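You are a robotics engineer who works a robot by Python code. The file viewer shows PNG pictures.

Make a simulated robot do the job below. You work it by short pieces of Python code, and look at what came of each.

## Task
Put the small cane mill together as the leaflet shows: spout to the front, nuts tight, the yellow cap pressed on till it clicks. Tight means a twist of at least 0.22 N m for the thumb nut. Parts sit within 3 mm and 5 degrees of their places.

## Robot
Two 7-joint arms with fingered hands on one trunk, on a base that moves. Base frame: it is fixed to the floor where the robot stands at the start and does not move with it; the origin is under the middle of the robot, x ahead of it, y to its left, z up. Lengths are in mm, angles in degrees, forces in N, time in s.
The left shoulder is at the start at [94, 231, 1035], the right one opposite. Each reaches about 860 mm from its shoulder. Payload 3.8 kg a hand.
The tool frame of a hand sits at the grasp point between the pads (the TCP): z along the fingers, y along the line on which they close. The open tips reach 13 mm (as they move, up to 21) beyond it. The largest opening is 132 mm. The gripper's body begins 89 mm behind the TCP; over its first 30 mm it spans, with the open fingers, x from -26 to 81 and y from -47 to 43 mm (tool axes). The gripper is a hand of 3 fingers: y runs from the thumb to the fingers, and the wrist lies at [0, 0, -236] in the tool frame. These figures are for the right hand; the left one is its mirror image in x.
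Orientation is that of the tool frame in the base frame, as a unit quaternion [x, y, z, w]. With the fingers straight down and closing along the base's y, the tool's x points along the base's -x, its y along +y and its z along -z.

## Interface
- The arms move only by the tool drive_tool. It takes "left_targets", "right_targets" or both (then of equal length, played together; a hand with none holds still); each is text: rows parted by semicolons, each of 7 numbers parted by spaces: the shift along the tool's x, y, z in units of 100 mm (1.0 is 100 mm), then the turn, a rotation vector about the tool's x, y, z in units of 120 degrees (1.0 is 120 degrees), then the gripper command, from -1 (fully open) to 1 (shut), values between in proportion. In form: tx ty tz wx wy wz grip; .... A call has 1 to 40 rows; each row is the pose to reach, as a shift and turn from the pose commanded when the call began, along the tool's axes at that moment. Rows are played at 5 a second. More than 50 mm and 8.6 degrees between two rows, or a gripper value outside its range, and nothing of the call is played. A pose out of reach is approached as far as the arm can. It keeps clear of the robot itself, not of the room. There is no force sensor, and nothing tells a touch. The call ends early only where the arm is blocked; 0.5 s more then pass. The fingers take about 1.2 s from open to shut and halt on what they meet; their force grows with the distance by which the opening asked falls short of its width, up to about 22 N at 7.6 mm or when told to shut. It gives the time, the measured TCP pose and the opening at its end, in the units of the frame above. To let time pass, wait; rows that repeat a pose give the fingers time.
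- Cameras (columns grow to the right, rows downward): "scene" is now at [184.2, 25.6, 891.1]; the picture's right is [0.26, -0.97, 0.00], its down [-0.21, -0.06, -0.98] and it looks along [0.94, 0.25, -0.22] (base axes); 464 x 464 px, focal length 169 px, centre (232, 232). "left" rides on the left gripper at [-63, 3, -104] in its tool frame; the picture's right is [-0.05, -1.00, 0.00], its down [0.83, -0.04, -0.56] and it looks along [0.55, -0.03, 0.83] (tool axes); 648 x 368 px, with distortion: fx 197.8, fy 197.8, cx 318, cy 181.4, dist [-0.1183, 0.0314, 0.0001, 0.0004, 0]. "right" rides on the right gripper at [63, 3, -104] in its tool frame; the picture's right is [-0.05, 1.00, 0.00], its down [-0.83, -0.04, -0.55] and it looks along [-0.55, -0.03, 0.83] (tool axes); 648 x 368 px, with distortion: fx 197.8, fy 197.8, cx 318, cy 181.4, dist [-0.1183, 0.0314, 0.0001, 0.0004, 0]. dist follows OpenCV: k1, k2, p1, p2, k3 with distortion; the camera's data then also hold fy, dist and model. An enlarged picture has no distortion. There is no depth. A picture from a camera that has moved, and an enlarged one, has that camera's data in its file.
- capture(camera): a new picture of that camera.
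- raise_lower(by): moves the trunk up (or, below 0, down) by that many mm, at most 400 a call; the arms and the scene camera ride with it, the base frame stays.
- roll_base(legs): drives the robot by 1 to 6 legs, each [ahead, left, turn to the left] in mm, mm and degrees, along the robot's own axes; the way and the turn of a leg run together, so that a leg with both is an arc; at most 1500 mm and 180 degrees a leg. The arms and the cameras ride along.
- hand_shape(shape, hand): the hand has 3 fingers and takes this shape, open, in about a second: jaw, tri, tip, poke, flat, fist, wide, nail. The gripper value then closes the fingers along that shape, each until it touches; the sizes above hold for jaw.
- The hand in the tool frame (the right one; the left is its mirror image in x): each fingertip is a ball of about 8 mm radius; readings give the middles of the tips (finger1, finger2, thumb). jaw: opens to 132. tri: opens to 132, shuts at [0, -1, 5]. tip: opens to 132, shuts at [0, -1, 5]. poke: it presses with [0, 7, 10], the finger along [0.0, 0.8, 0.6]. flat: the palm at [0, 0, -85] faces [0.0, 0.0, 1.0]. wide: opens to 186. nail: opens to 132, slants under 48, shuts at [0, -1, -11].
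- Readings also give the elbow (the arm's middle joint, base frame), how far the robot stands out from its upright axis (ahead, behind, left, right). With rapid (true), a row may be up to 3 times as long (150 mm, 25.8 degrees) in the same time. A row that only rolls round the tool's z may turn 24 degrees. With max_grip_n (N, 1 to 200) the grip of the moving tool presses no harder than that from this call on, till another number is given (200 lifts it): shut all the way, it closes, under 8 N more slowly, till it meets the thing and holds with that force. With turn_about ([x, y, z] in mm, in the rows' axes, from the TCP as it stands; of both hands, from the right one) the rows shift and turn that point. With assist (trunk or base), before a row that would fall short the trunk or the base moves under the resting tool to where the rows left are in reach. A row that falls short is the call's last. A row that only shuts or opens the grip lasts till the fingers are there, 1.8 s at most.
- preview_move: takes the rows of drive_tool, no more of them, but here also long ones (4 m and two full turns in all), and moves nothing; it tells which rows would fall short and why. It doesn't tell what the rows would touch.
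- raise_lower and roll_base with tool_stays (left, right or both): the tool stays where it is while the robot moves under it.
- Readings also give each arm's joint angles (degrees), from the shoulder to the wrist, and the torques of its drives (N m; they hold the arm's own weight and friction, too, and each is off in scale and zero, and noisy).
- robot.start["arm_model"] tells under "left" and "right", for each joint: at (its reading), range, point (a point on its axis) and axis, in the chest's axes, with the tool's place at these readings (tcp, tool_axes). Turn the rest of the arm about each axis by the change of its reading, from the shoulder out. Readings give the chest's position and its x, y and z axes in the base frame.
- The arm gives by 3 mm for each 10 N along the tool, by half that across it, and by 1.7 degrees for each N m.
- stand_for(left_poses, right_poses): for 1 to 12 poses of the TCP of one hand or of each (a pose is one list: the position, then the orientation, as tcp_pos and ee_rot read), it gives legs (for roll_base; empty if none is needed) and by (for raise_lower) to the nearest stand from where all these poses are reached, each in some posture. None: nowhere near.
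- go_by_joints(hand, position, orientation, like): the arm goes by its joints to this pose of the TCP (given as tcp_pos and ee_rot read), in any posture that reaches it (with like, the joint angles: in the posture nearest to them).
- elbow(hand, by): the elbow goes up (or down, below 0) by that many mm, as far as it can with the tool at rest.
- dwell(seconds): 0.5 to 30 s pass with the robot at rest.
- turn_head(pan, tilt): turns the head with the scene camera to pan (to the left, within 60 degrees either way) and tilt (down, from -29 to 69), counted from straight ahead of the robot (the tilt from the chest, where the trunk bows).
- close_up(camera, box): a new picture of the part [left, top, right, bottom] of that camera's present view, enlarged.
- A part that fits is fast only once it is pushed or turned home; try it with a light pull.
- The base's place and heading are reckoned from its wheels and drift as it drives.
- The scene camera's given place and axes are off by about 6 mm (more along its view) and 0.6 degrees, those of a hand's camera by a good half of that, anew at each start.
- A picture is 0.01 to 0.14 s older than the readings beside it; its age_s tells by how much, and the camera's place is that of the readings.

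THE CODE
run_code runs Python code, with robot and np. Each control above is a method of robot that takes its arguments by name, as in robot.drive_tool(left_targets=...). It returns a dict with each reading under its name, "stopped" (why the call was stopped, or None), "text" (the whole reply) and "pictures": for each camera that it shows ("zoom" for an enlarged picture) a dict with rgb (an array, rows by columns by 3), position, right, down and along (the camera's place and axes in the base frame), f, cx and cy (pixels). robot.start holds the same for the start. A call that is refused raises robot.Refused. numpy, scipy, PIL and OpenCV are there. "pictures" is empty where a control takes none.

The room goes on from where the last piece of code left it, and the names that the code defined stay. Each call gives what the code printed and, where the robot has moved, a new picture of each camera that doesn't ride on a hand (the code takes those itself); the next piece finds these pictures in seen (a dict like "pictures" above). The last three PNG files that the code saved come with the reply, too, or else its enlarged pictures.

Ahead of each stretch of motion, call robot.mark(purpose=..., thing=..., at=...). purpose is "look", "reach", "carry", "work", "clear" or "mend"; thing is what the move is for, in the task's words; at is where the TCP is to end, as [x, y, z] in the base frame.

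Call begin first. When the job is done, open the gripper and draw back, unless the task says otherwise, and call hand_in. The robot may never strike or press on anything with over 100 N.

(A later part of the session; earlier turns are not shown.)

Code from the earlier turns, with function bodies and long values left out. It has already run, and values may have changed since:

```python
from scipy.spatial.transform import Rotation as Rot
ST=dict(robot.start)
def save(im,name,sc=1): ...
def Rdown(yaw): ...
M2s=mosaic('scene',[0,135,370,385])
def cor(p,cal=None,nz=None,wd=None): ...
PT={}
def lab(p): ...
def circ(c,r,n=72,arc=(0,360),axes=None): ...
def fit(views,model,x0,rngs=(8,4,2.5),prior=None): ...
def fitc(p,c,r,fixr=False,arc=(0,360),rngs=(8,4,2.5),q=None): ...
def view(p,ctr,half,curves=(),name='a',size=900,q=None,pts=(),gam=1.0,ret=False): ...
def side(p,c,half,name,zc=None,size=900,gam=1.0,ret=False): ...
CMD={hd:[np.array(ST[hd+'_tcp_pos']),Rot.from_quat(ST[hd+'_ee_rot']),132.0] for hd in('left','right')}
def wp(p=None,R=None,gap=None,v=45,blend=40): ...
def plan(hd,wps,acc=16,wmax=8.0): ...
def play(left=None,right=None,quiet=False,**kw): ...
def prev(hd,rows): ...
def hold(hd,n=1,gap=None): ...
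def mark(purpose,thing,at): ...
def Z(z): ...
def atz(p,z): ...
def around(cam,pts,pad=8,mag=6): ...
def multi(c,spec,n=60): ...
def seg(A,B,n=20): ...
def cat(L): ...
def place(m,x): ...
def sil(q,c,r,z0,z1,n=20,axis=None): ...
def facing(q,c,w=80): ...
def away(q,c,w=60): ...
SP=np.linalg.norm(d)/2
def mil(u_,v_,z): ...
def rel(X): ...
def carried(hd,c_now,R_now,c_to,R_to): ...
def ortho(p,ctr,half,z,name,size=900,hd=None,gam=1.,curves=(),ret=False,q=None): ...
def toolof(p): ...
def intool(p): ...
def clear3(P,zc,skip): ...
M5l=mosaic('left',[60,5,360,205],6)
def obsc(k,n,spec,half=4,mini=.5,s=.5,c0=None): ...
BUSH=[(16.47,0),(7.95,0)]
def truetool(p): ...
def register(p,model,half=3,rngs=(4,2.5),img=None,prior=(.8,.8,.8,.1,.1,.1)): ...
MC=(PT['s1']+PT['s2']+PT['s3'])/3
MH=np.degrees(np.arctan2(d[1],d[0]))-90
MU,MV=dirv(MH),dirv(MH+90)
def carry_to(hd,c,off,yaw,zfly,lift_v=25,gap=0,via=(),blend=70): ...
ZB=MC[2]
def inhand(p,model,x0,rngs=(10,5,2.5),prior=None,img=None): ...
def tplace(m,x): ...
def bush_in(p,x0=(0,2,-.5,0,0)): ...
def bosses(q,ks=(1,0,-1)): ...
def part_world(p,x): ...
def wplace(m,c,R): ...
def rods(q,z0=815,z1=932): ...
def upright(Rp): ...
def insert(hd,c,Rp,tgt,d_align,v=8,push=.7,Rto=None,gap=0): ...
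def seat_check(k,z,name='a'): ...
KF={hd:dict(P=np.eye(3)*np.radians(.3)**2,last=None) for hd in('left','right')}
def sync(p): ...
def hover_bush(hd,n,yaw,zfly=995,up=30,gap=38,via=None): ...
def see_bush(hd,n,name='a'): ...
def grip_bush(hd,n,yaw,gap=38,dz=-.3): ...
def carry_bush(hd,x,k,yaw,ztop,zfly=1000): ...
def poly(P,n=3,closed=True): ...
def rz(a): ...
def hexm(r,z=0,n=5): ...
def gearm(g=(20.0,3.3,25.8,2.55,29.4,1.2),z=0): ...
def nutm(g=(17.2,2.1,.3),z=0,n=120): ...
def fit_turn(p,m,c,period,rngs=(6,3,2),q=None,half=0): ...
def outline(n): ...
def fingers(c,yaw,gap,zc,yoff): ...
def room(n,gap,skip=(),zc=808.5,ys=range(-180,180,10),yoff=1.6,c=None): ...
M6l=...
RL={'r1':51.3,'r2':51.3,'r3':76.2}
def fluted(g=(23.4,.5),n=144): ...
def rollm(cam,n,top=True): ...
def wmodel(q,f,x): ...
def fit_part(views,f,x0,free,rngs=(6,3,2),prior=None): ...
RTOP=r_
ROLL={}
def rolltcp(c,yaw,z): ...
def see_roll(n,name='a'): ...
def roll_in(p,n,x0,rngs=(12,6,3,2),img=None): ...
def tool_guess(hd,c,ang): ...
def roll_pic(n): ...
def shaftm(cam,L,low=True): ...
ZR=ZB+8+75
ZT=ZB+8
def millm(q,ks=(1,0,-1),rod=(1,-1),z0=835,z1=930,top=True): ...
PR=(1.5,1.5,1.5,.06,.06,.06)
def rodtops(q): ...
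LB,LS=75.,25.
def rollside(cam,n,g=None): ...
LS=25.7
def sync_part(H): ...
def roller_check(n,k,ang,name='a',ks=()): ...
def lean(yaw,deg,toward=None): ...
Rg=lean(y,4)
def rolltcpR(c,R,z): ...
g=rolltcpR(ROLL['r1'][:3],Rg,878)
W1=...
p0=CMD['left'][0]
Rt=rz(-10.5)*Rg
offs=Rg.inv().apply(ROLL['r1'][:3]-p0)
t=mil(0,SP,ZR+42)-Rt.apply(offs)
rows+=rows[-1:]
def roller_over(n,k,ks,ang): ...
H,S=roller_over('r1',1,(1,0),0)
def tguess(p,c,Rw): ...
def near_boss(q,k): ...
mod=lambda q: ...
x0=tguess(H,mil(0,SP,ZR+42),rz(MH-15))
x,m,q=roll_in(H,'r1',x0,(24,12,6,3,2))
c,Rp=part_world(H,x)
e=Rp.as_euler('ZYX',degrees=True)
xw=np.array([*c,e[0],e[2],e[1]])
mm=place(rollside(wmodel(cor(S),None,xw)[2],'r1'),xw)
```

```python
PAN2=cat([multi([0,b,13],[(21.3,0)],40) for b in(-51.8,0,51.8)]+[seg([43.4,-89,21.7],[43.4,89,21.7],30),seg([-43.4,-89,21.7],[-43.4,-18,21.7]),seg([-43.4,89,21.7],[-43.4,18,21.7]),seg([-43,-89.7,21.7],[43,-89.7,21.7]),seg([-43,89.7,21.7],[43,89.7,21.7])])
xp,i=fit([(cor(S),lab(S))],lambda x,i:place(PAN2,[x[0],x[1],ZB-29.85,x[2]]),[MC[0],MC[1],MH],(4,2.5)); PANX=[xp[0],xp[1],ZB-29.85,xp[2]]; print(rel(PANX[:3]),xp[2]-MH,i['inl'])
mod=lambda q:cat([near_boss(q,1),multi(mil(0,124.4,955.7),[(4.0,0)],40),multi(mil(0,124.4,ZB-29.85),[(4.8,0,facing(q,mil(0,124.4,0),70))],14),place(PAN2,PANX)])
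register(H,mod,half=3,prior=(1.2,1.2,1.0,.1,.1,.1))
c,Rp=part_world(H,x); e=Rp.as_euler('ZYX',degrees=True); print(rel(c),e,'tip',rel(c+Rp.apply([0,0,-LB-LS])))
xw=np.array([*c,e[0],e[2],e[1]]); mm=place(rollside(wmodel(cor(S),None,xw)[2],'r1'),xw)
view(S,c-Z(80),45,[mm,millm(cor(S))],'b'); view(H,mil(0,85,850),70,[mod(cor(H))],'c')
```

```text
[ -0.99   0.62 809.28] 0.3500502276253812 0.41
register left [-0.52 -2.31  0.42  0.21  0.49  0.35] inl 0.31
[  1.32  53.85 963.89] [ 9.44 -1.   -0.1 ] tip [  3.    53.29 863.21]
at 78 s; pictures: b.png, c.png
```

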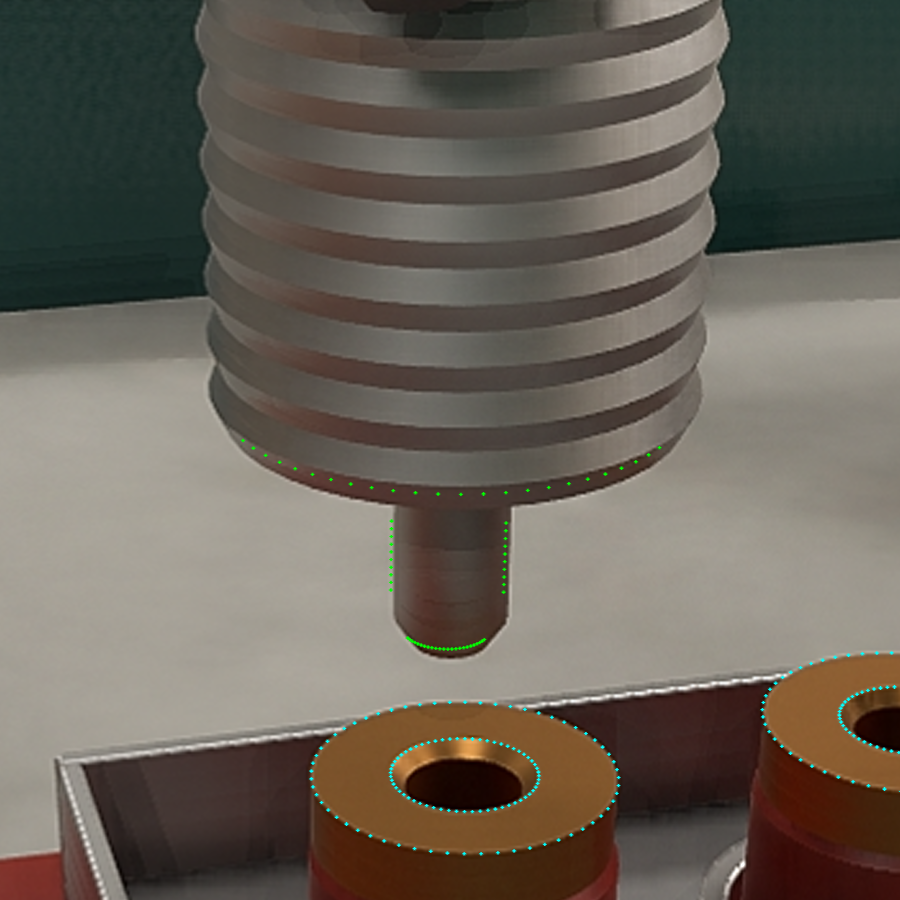

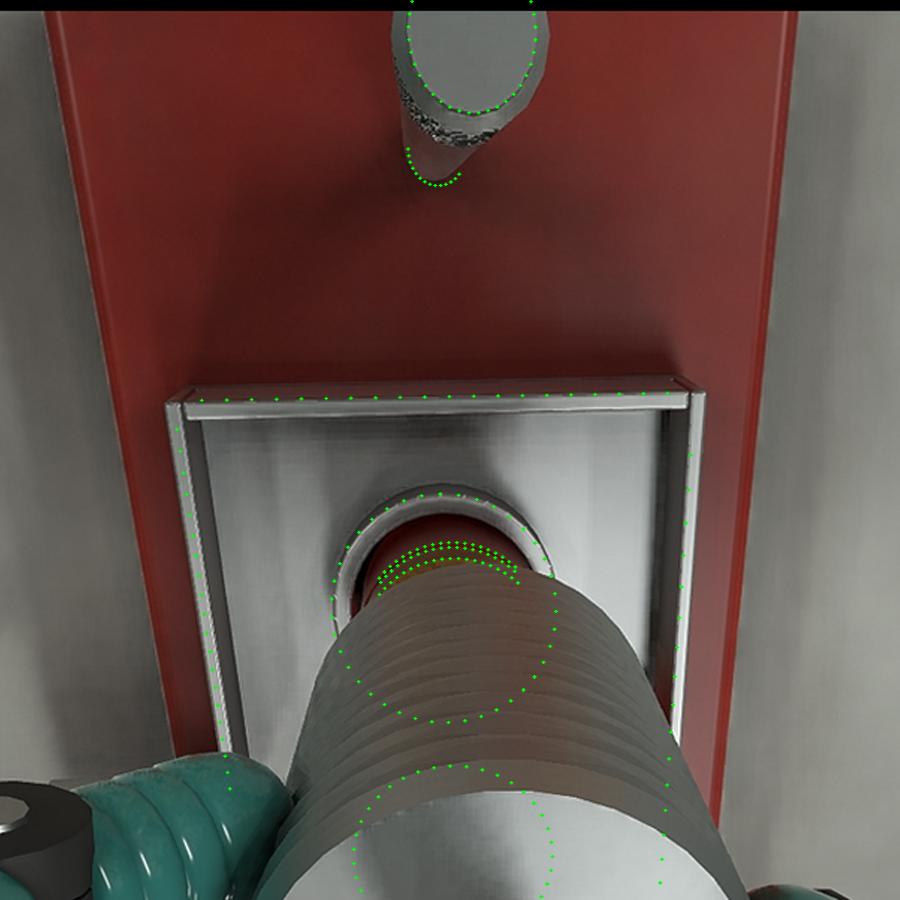

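```python
sync(H)
c2=c-MU*.6-MV*.3-Z(.4)
play(left=insert('left',c2,Rp,mil(0,SP,ZR),31,v=10,push=.8,Rto=rz(e[0]-2)))
mark('clear','second ribbed roller',CMD['left'][0]+Z(80))
play(left=hold('left',1,62),quiet=True)
S=roller_check('r1',1,MH-15,ks=(0,))
ortho(M5l,ROLL['r3'][:3],28,ROLL['r3'][2],'b',gam=.6)
```

```text
sync left [ 1.52  1.72 -1.51] [0.21 0.27 0.31] -> [0.05 0.03 0.05]
left t=79.9 meas [ 637.3 -140.8  911.9] yaw 106.66 tilt [2.79 0.49] | meas-cmd [ 1.43 -0.01  1.23] rot [-0.2   0.12 -0.05] gap 40.8 tips [[-11.5, 29.5, 5.0], [11.6, 29.4, 5.1], [0.4, -28.5, 3.8]]
   q [139.3, 23.6, -109.2, 93.2, -61.2, 57.9, 78.5] tq [16.7, 7.29, 5.56, -3.41, -0.24, -0.12, 0.03]
register scene [ 1.17 -0.23 -0.6  -0.   -0.    0.01] inl 0.86
[  1.72  51.13 921.72] [ 2.55 -0.31 -0.2 ] 0.29
at 81 s; pictures: scene, a.png, b.png
```

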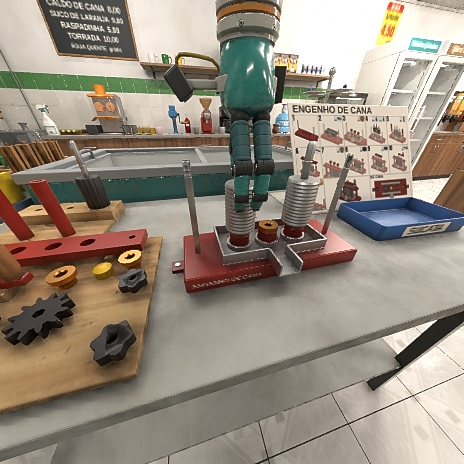

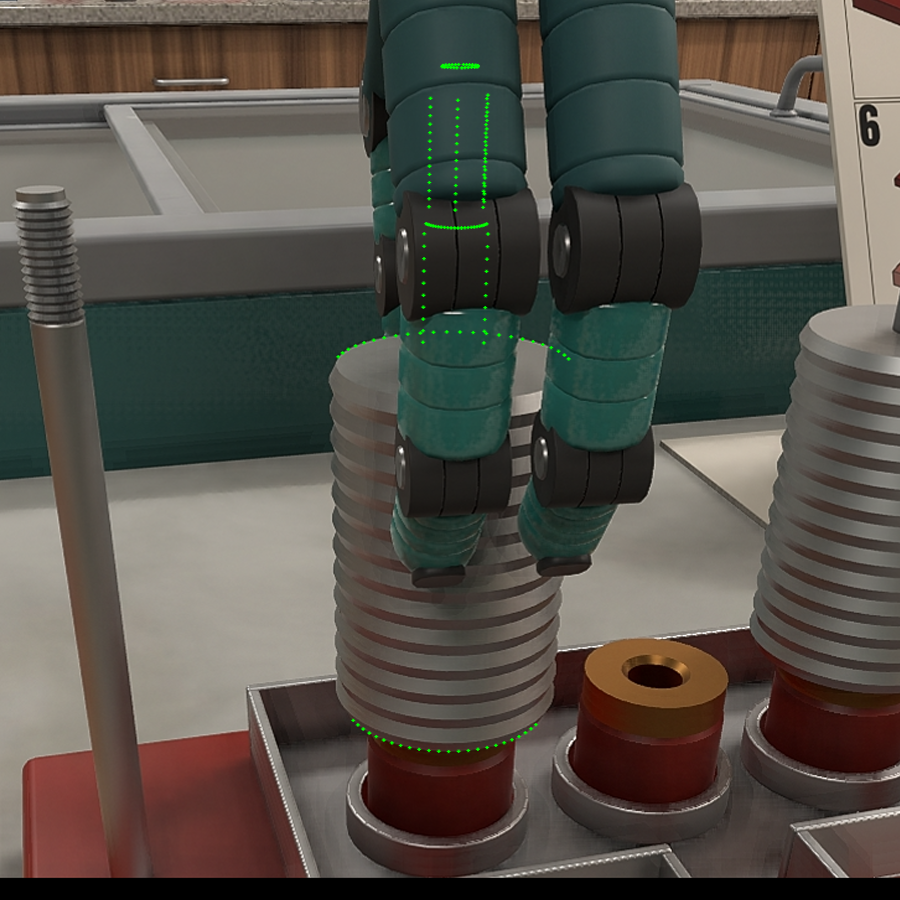

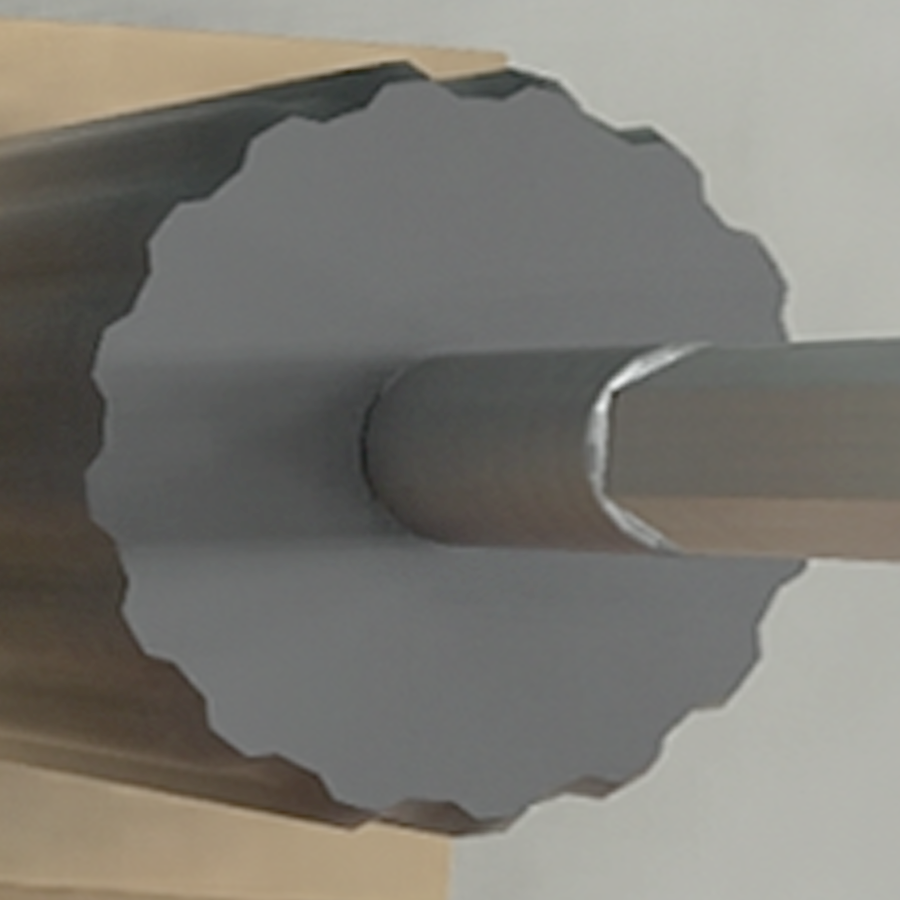

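```python
def fluted(g=(22.4,.55,0),n=144):
    a=np.arange(n)/n*2*np.pi; f=lambda a:(g[0]+g[1]*np.cos(18*(a-np.radians(g[2]))))[:,None]*np.stack([np.cos(a),np.sin(a),0*a],1); T=f(a+1e-4)-f(a); return f(a),T/np.linalg.norm(T,axis=1,keepdims=True)
x_,i=fit_turn(M5l,fluted(),ROLL['r3'][:3],20,half=1); print(x_,i['inl'])
z,i=fit([(cor(M5l),lab(M5l))],lambda z,i:place(fluted([z[3],z[4],0]),[z[0],z[1],x_[2],z[2]]),[x_[0],x_[1],x_[3],22.4,.55],(3,2)); print(z,i['inl'],(z[2]-ROLL['r2'][3])%20)
FL=[z[3],z[4],(z[2]-ROLL['r2'][3])%20]; ROLL['r3']=np.array([z[0],z[1],ROLL['r2'][2],ROLL['r2'][3],0,0])
def rollm(cam,n,top=True):
    q={'position':cam}; o=np.zeros(3); out=[shaftm(cam,RL[n]),sil(q,o,5.85,2,25,8),multi(o,[(5.85,0,facing(q,o,75))],14)]
    if top: out.append(multi(o,[(RTOP,0)],72) if n!='r3' else fluted(FL))
    return cat(out)
y=MH+88; Rg=Rdown(y); g=rolltcpR(ROLL['r3'][:3],Rg,885); p0=CMD['left'][0]
rows=plan('left',[wp(p0+Z(60),CMD['left'][1],62,v=35,blend=15),wp(atz(p0,1015),None,62,blend=25),wp(atz(g,1010),Rg,62,blend=25),wp(g+Z(25),Rg,62)])
mark('reach','fluted roller',g); prev('left',rows)
play(left=rows+rows[-1:])
H=see_roll('r3')
```

```text
[748.1  237.45 887.62   5.38] 0.32
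[748.24 237.46   6.19  22.44   0.44] 0.29 9.576228327645751
16 rows: every row is in reach
left fingertips at the last pose, as now bent (base frame): [[708.0, 234.0, 906.0], [717.0, 212.0, 906.0], [787.0, 251.0, 907.0]]
left t=84.6 meas [749.1 238.1 911.3] yaw 110.27 tilt [ 0.22 -0.29] | meas-cmd [-0.17  0.26  1.3 ] rot [-0.29 -0.22  0.09] gap 62.5 tips [[-11.8, 39.9, 4.8], [12.4, 39.5, 4.6], [0.6, -39.9, 4.0]]
   q [117.3, 41.5, -107.4, 42.4, -59.4, 79.4, 18.2] tq [18.59, 4.57, 3.74, -1.89, 0.12, -0.17, 0.11]
register left [ 1.07 -3.06 -0.15  0.01  0.12 -0.  ] inl 0.3
sync left [-0.99 -2.49  0.01] [-0.34 -0.06  0.05] -> [-0.02 -0.01  0.01]
at 85 s; pictures: scene, a.png
```

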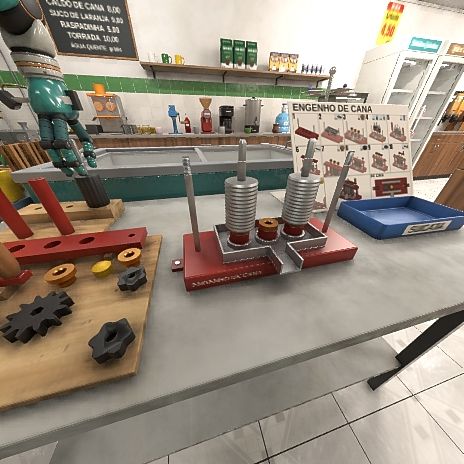

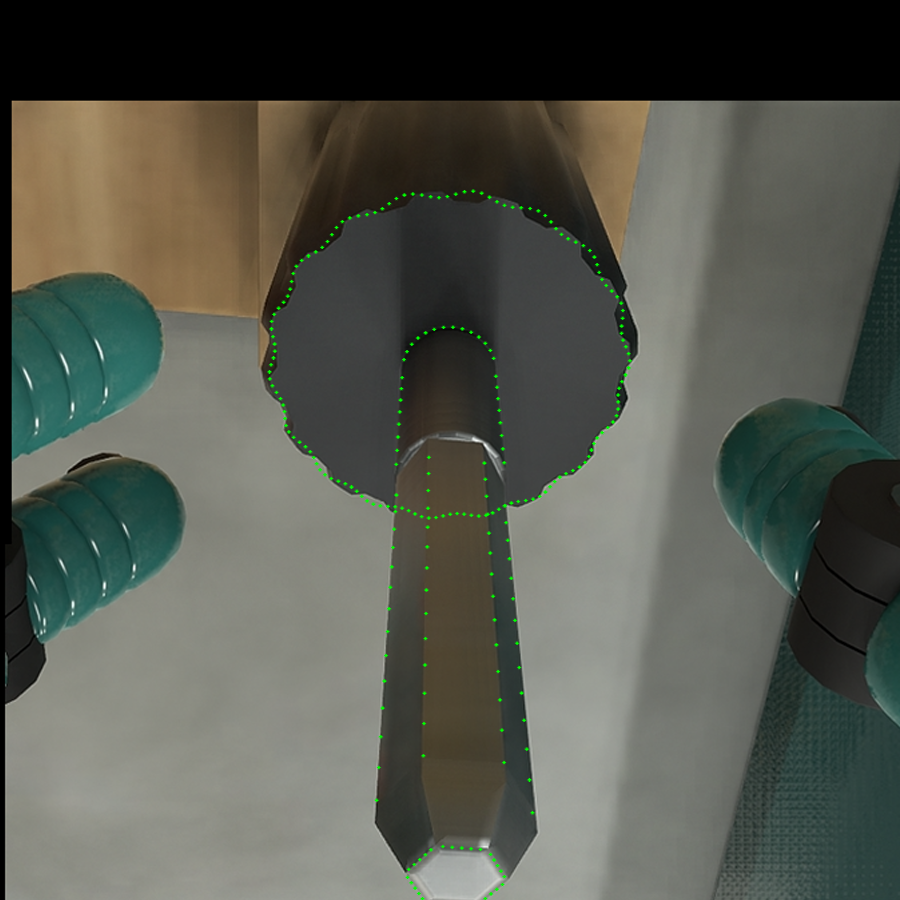

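```python
c0=np.array([748.1,238.5,ROLL['r2'][2]]); best=[]
for N in(16,18,20,22,24):
    def fl(ph,n=160,N=N,g=(22.3,.5)):
        a=np.arange(n)/n*2*np.pi; f=lambda a:(g[0]+g[1]*np.cos(N*a))[:,None]*np.stack([np.cos(a),np.sin(a),0*a],1); T=f(a+1e-4)-f(a); return f(a),T/np.linalg.norm(T,axis=1,keepdims=True)
    x_,i=fit_turn(M5l,fl(0),c0,360/N,half=.5); print(N,x_,i['inl']); best.append((i['inl'],N,x_))
_,NF,x_=max(best,key=lambda b:b[0])
def fluted(g=(22.4,.55,0),n=160):
    a=np.arange(n)/n*2*np.pi; f=lambda a:(g[0]+g[1]*np.cos(NF*(a-np.radians(g[2]))))[:,None]*np.stack([np.cos(a),np.sin(a),0*a],1); T=f(a+1e-4)-f(a); return f(a),T/np.linalg.norm(T,axis=1,keepdims=True)
z,i=fit([(cor(M5l),lab(M5l))],lambda z,i:place(fluted([z[3],z[4],0]),[z[0],z[1],x_[2],z[2]]),[x_[0],x_[1],x_[3],22.3,.5],(3,2)); print(z,i['inl'],(z[2]-ROLL['r2'][3])%(360/NF))
FL=[z[3],z[4],(z[2]-ROLL['r2'][3])%(360/NF)]; ROLL['r3']=np.array([z[0],z[1],ROLL['r2'][2],ROLL['r2'][3],0,0])
KF['left']['last']=None
f=lambda q:place(rollm(wmodel(q,None,ROLL['r3'][:4])[2],'r3'),ROLL['r3'][:4])
register(H,f,half=5,prior=(1.5,1.5,1.5,.05,.05,.05)); sync(H); view(H,ROLL['r3'][:3]+Z(30),55,[f(cor(H))],'a',gam=.7)
```

```text
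16 [748.19 238.49 887.81   6.92] 0.38
18 [748.34 237.56 887.81   7.23] 0.22
20 [748.23 238.47 887.81   1.02] 0.23
22 [748.11 238.43 887.81  10.83] 0.23
24 [748.27 238.5  887.81   4.16] 0.24
[748.19 238.46   6.99  22.47   0.67] 0.65 12.877350508945224
register left [ 0.63 -1.56  0.45 -0.    0.01 -0.  ] inl 0.52
sync left [-0.26  1.48  0.67] [-0.34 -0.15  0.04] -> [-0.01 -0.02  0.  ]
at 85 s; pictures: a.png
```

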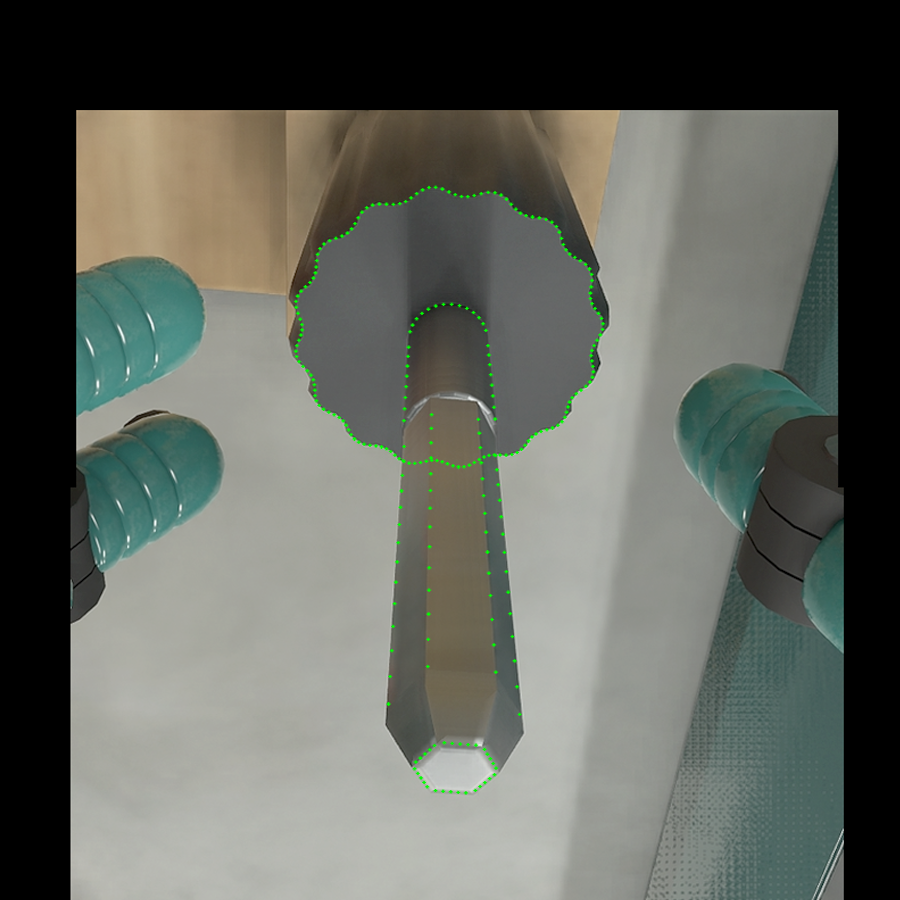

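```python
g=rolltcpR(ROLL['r3'][:3],Rg,885)
play(left=plan('left',[wp(g+Z(14),Rg,62,v=20,blend=6),wp(g,Rg,62,v=14)]),quiet=True)
play(left=hold('left',1,0))
assert 38<ST['left_finger_gap']<44
p0=CMD['left'][0]; Rt=rz(5.2)*Rg; offs=Rg.inv().apply(ROLL['r3'][:3]-p0); t=mil(0,0,ZR+82)-Rt.apply(offs)
rows=plan('left',[wp(p0+Z(42),Rg,0,v=22,blend=5),wp(atz(p0,1000),Rg,0,blend=55),wp(mil(90,25,1010),Rt,0,blend=55),wp(t,Rt,0,v=30)]); rows+=rows[-1:]
mark('carry','fluted roller',t-Z(82)); prev('left',rows)
play(left=rows)
P=CMD['left'][0]
H=around('left',[P+[a,b,z] for a in(-27,27) for b in(-27,27) for z in(3,-75)]+[P+Z(80)]+[mil(a,b,815) for a in(-50,50) for b in(-20,95)]+[mil(0,SP,975)],4,4)
S=around('scene',[mil(0,j,zz) for j in(135,-135) for zz in(820,1060)],4)
register(S,lambda q:cat([millm(q,(0,)),rodtops(q)]),prior=PR)
save(H['rgb'],'a'); save(S['rgb'],'b')
```

```text
left t=87.8 meas [750.9 239.5 885.7] yaw 110.27 tilt [ 0.06 -0.32] | meas-cmd [1.68 0.66 0.7 ] rot [-0.32 -0.06  0.09] gap 41.7 tips [[-11.9, 30.5, 4.9], [11.8, 27.8, 5.0], [0.2, -27.4, 4.2]]
   q [114.7, 40.1, -107.3, 40.7, -59.8, 77.5, 17.4] tq [19.35, 5.47, 3.44, -2.89, -0.12, -0.06, 0.05]
18 rows: every row is in reach
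left fingertips at the last pose, as now bent (base frame): [[622.0, -190.0, 997.0], [634.0, -211.0, 997.0], [680.0, -176.0, 998.0]]
left t=91.6 meas [ 654.7 -186.9 1003.1] yaw 115.16 tilt [0.16 0.04] | meas-cmd [0.4  1.27 1.78] rot [ 0.04 -0.16 -0.22] gap 41.3 tips [[-11.9, 30.5, 4.9], [11.8, 27.8, 5.0], [0.2, -27.4, 4.2]]
   q [146.0, 19.1, -102.7, 77.5, -49.0, 72.7, 79.1] tq [16.46, 9.03, 5.83, -4.55, 0.21, 0.01, 0.03]
register scene [ 1.14 -0.27 -0.56 -0.   -0.    0.01] inl 0.91
at 92 s; pictures: scene, a.png, b.png
```

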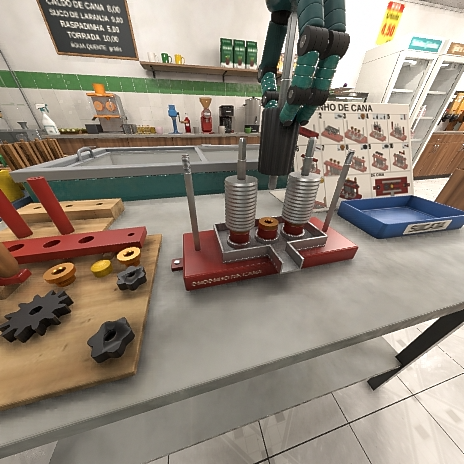

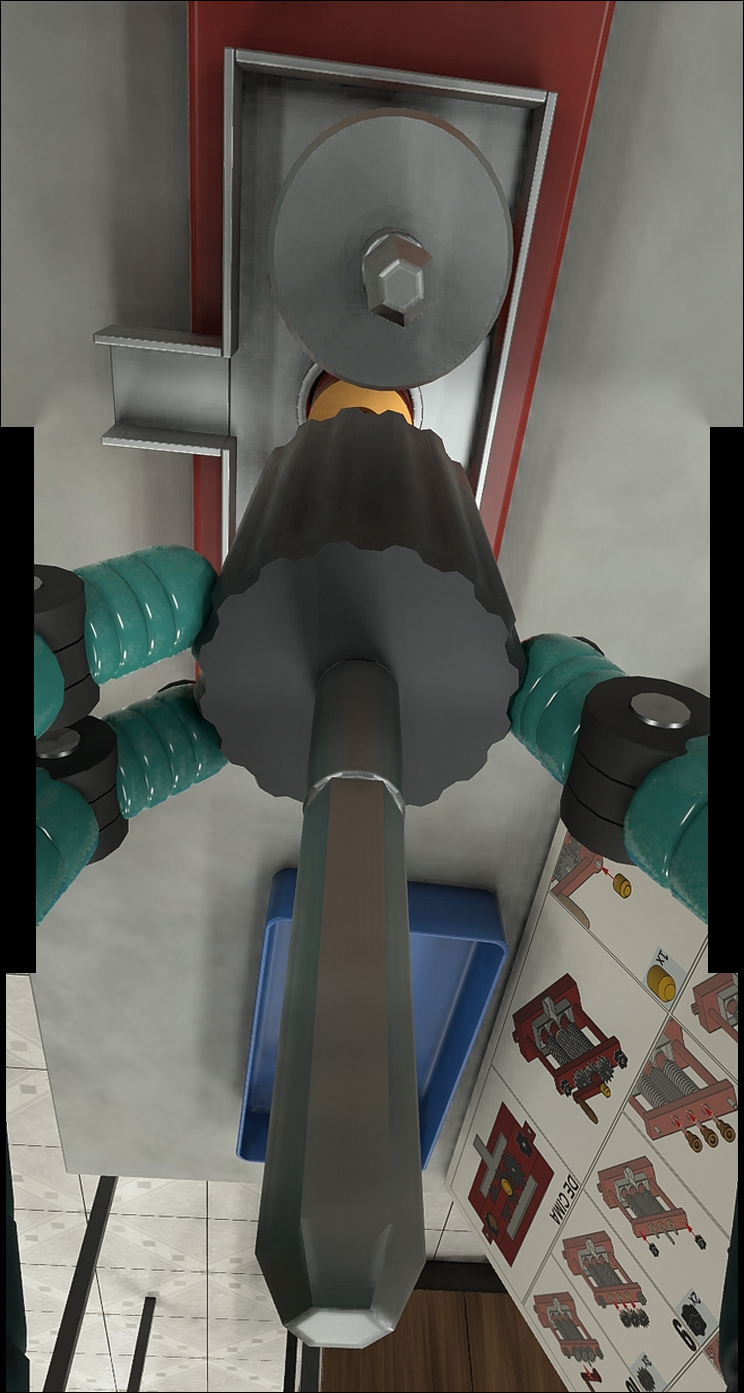

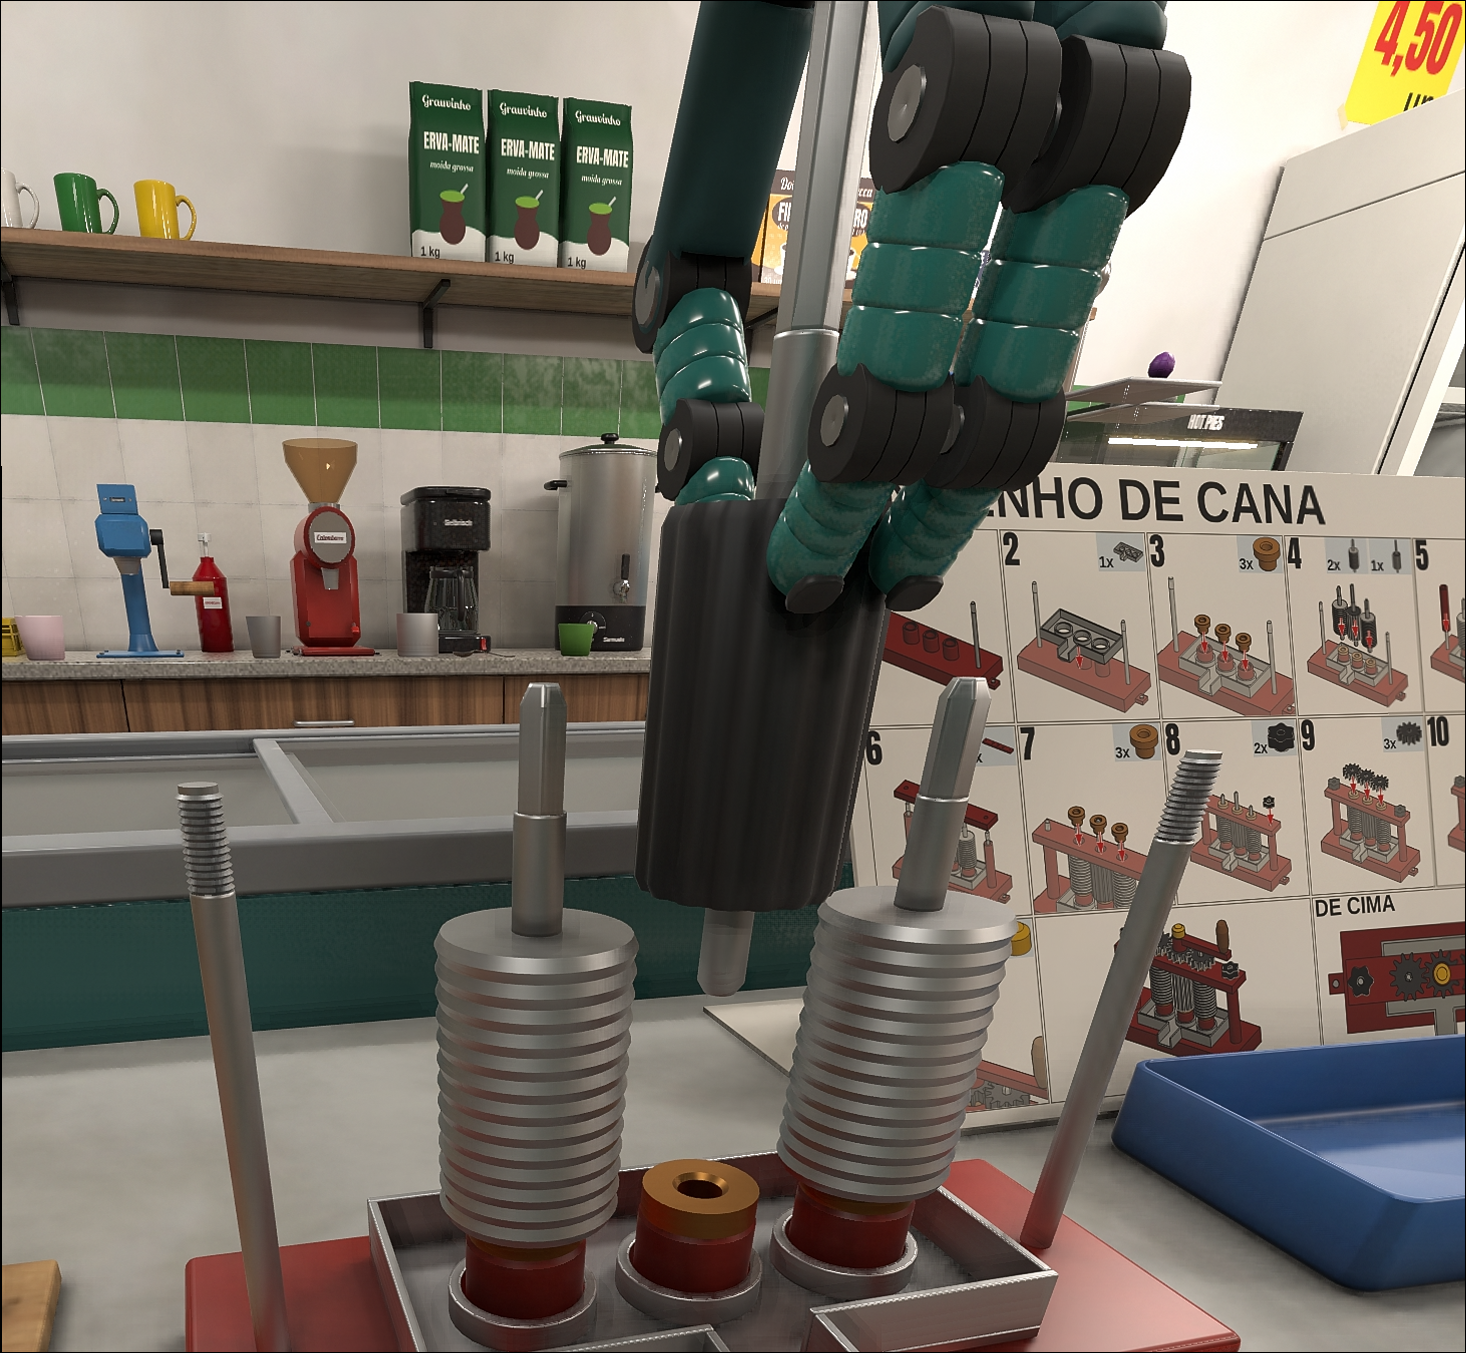

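```python
mod=lambda q:cat([multi(mil(0,0,ZT),BUSH),multi(mil(0,SP,ZR),[(23,0),(24,-2)],50),place(PAN2,PANX)])
register(H,mod,half=3,prior=(1.2,1.2,1.0,.1,.1,.1))
def roll_in(p,n,x0,rngs=(12,6,3,2),img=None):
    q=intool(p); x=np.array(x0,float); img=lab(p) if img is None else img
    for rg in rngs:
        R=Rot.from_rotvec([x[3],x[4],0],degrees=True)*rz(x[5])*Rot.from_quat([0,1,0,0]); cam=R.inv().apply(q['position']-x[:3])
        X,T=fluted([23.45,.67,FL[2]]); k=(X/23.5)@(cam/np.linalg.norm(cam[:2]))>.55
        m=cat([rollm(cam,n),(X[k]-Z(73),T[k])])
        x,i=fit([(q,img)],lambda x,i:tplace(m,x),x,(rg,),prior=[2,2,2,2,2,5])
    print('roller in tool',x,i['inl'],i['med']); return x,tplace(m,x),q
x0=tguess(H,mil(0,0,ZR+82),rz(ROLL['r3'][3]+5.2)); x0[:3]=offs
x,m,q=roll_in(H,'r3',x0,(20,10,5,3,2)); c,Rp=part_world(H,x); e=Rp.as_euler('ZYX',degrees=True); print(rel(c),e,'tip',rel(c+Rp.apply([0,0,-LB-LS])))
xw=np.array([*c,e[0],e[2],e[1]]); mm=place(rollside(wmodel(cor(S),None,xw)[2],'r3'),xw)
view(S,c-Z(40),85,[mm,millm(cor(S))],'b',1100,gam=.7); view(H,x[:3],90,[m],'a',1000,q=q); view(H,mil(0,35,880),70,[mod(cor(H))],'c')
```

```text
register left [-1.88  0.39 -1.3  -0.14 -0.01  0.23] inl 0.2
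roller in tool [-1.41  1.42 -2.74  0.64 -0.08 92.69] 0.53 0.49
[  -0.63    2.39 1002.75] [22.74 -0.64 -0.09] tip [  0.49   2.25 902.05]
at 92 s; pictures: b.png, a.png, c.png
```

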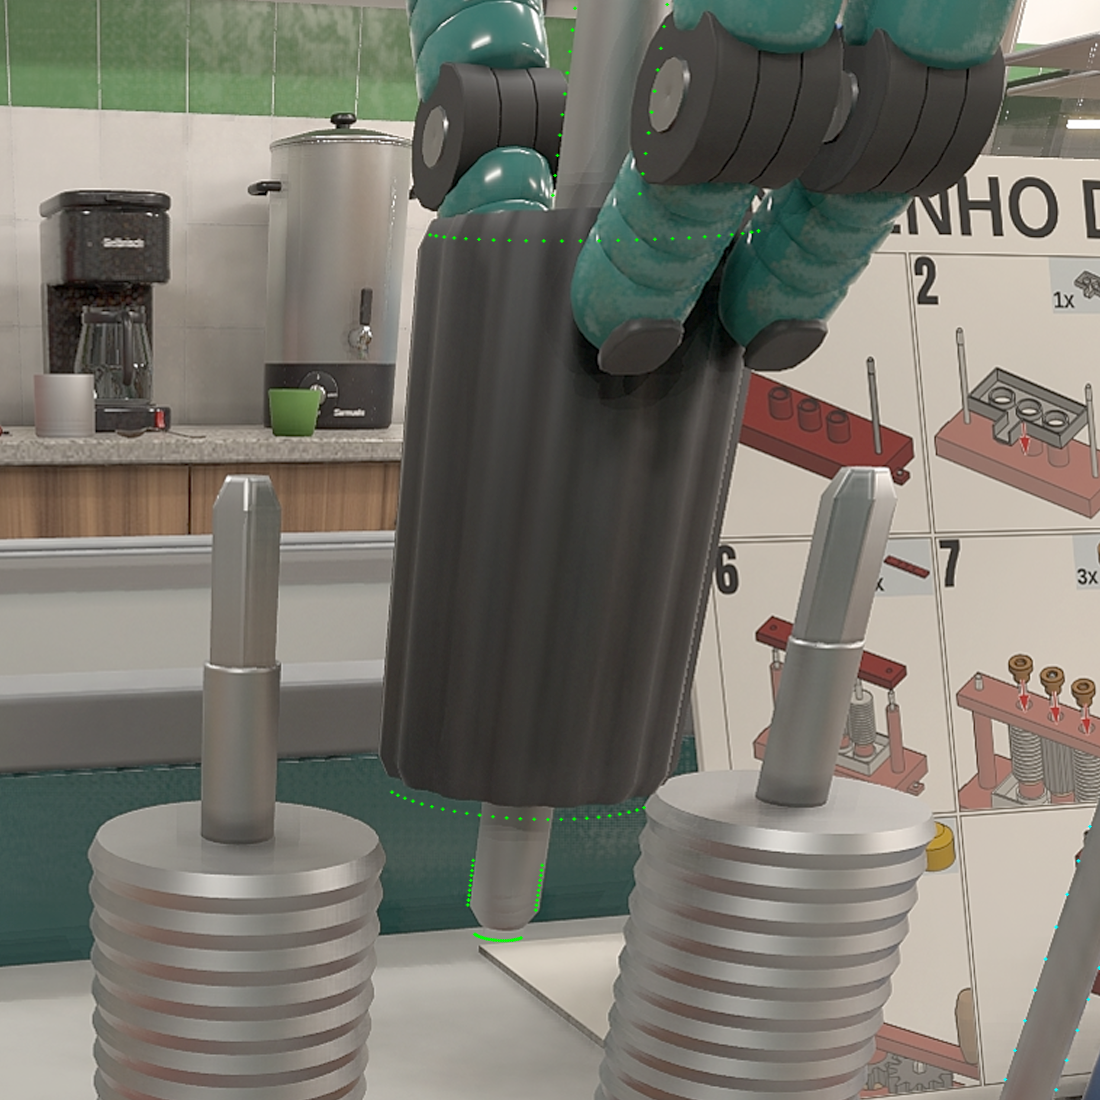

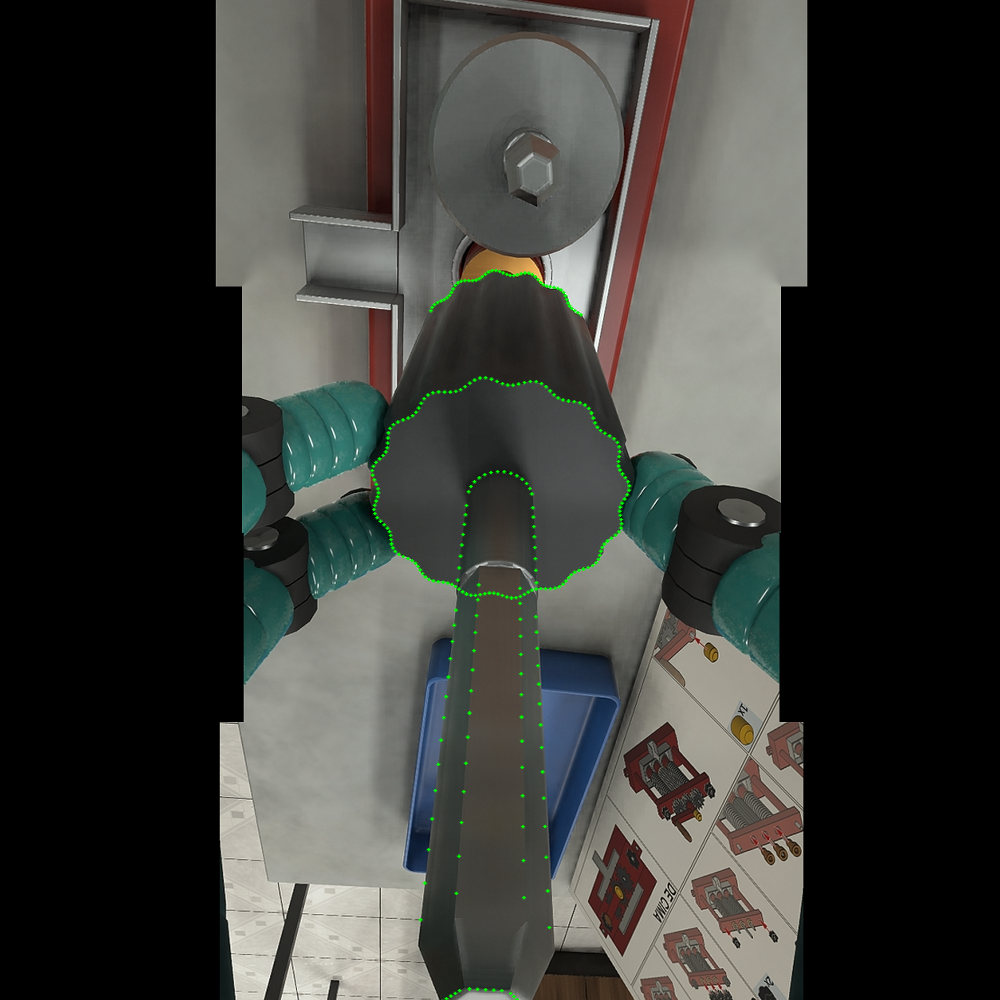

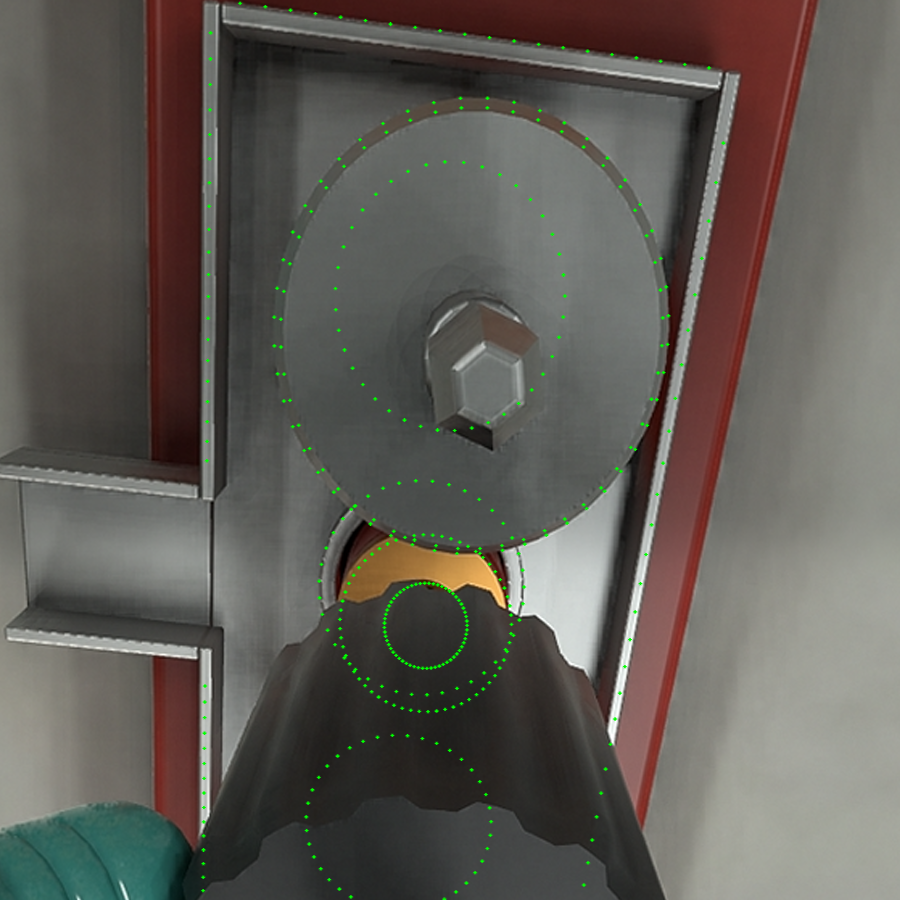

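```python
sync(H)
c2=c-MU*.4-MV*.5+Z(1.7); CMD['left'][0]=CMD['left'][0]-MU*.4-MV*.5+Z(1.7); KF['left']['last']=CMD['left'][0].copy()
p1,R1=carried('left',c2,Rp,mil(0,0,ZR),rz(MH))
play(left=plan('left',[wp(p1+Z(77),R1,0,v=8,blend=1),wp(p1+Z(36),R1,0,v=20,blend=0),wp(p1-Z(.8),R1,0,v=9)]))
mark('clear','fluted roller',CMD['left'][0]+Z(100))
play(left=hold('left',1,62),quiet=True)
S=roller_check('r3',0,MH,ks=())
for n in('sp1','sp2'):
    c_,r_,i=fitc(M6l,PT[n]+[-.5,1,0],11.85,rngs=(12,6,3)); print(n,c_-PT[n],r_,i['inl'],rel(PT[n]))
view(M6l,PT['sp1'],25,[circ(PT['sp1'],11.85)],'b',gam=.7); side(M2s,PT['sp2'],70,'c',848)
```

```text
sync left [-0.59  0.83 -1.31] [-0.18 -0.08  0.05] -> [ 0.02 -0.03 -0.02]
left t=93.7 meas [ 655.9 -190.2  920.4] yaw 114.75 tilt [-0.47 -0.1 ] | meas-cmd [ 0.74 -0.85  1.83] rot [ 0.03 -0.12 -0.05] gap 41.2 tips [[-11.9, 30.5, 4.9], [11.8, 27.8, 5.0], [0.2, -27.4, 4.2]]
   q [140.2, 15.1, -107.1, 79.1, -53.0, 64.5, 80.7] tq [17.12, 7.68, 5.36, -2.83, 0.25, -0.05, 0.1]
register scene [ 1.26 -0.14 -0.54 -0.01 -0.    0.  ] inl 0.88
[  1.3   -1.02 922.14] [23.87 -0.09  0.46] 0.5
sp1 [-0.22  0.82  0.  ] 11.916598806205513 0.97 [162.19 476.04 905.44]
sp2 [-0.2   1.19  0.  ] 11.89587241215491 0.65 [156.32 396.17 905.43]
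at 95 s; pictures: scene, a.png, b.png, c.png
```

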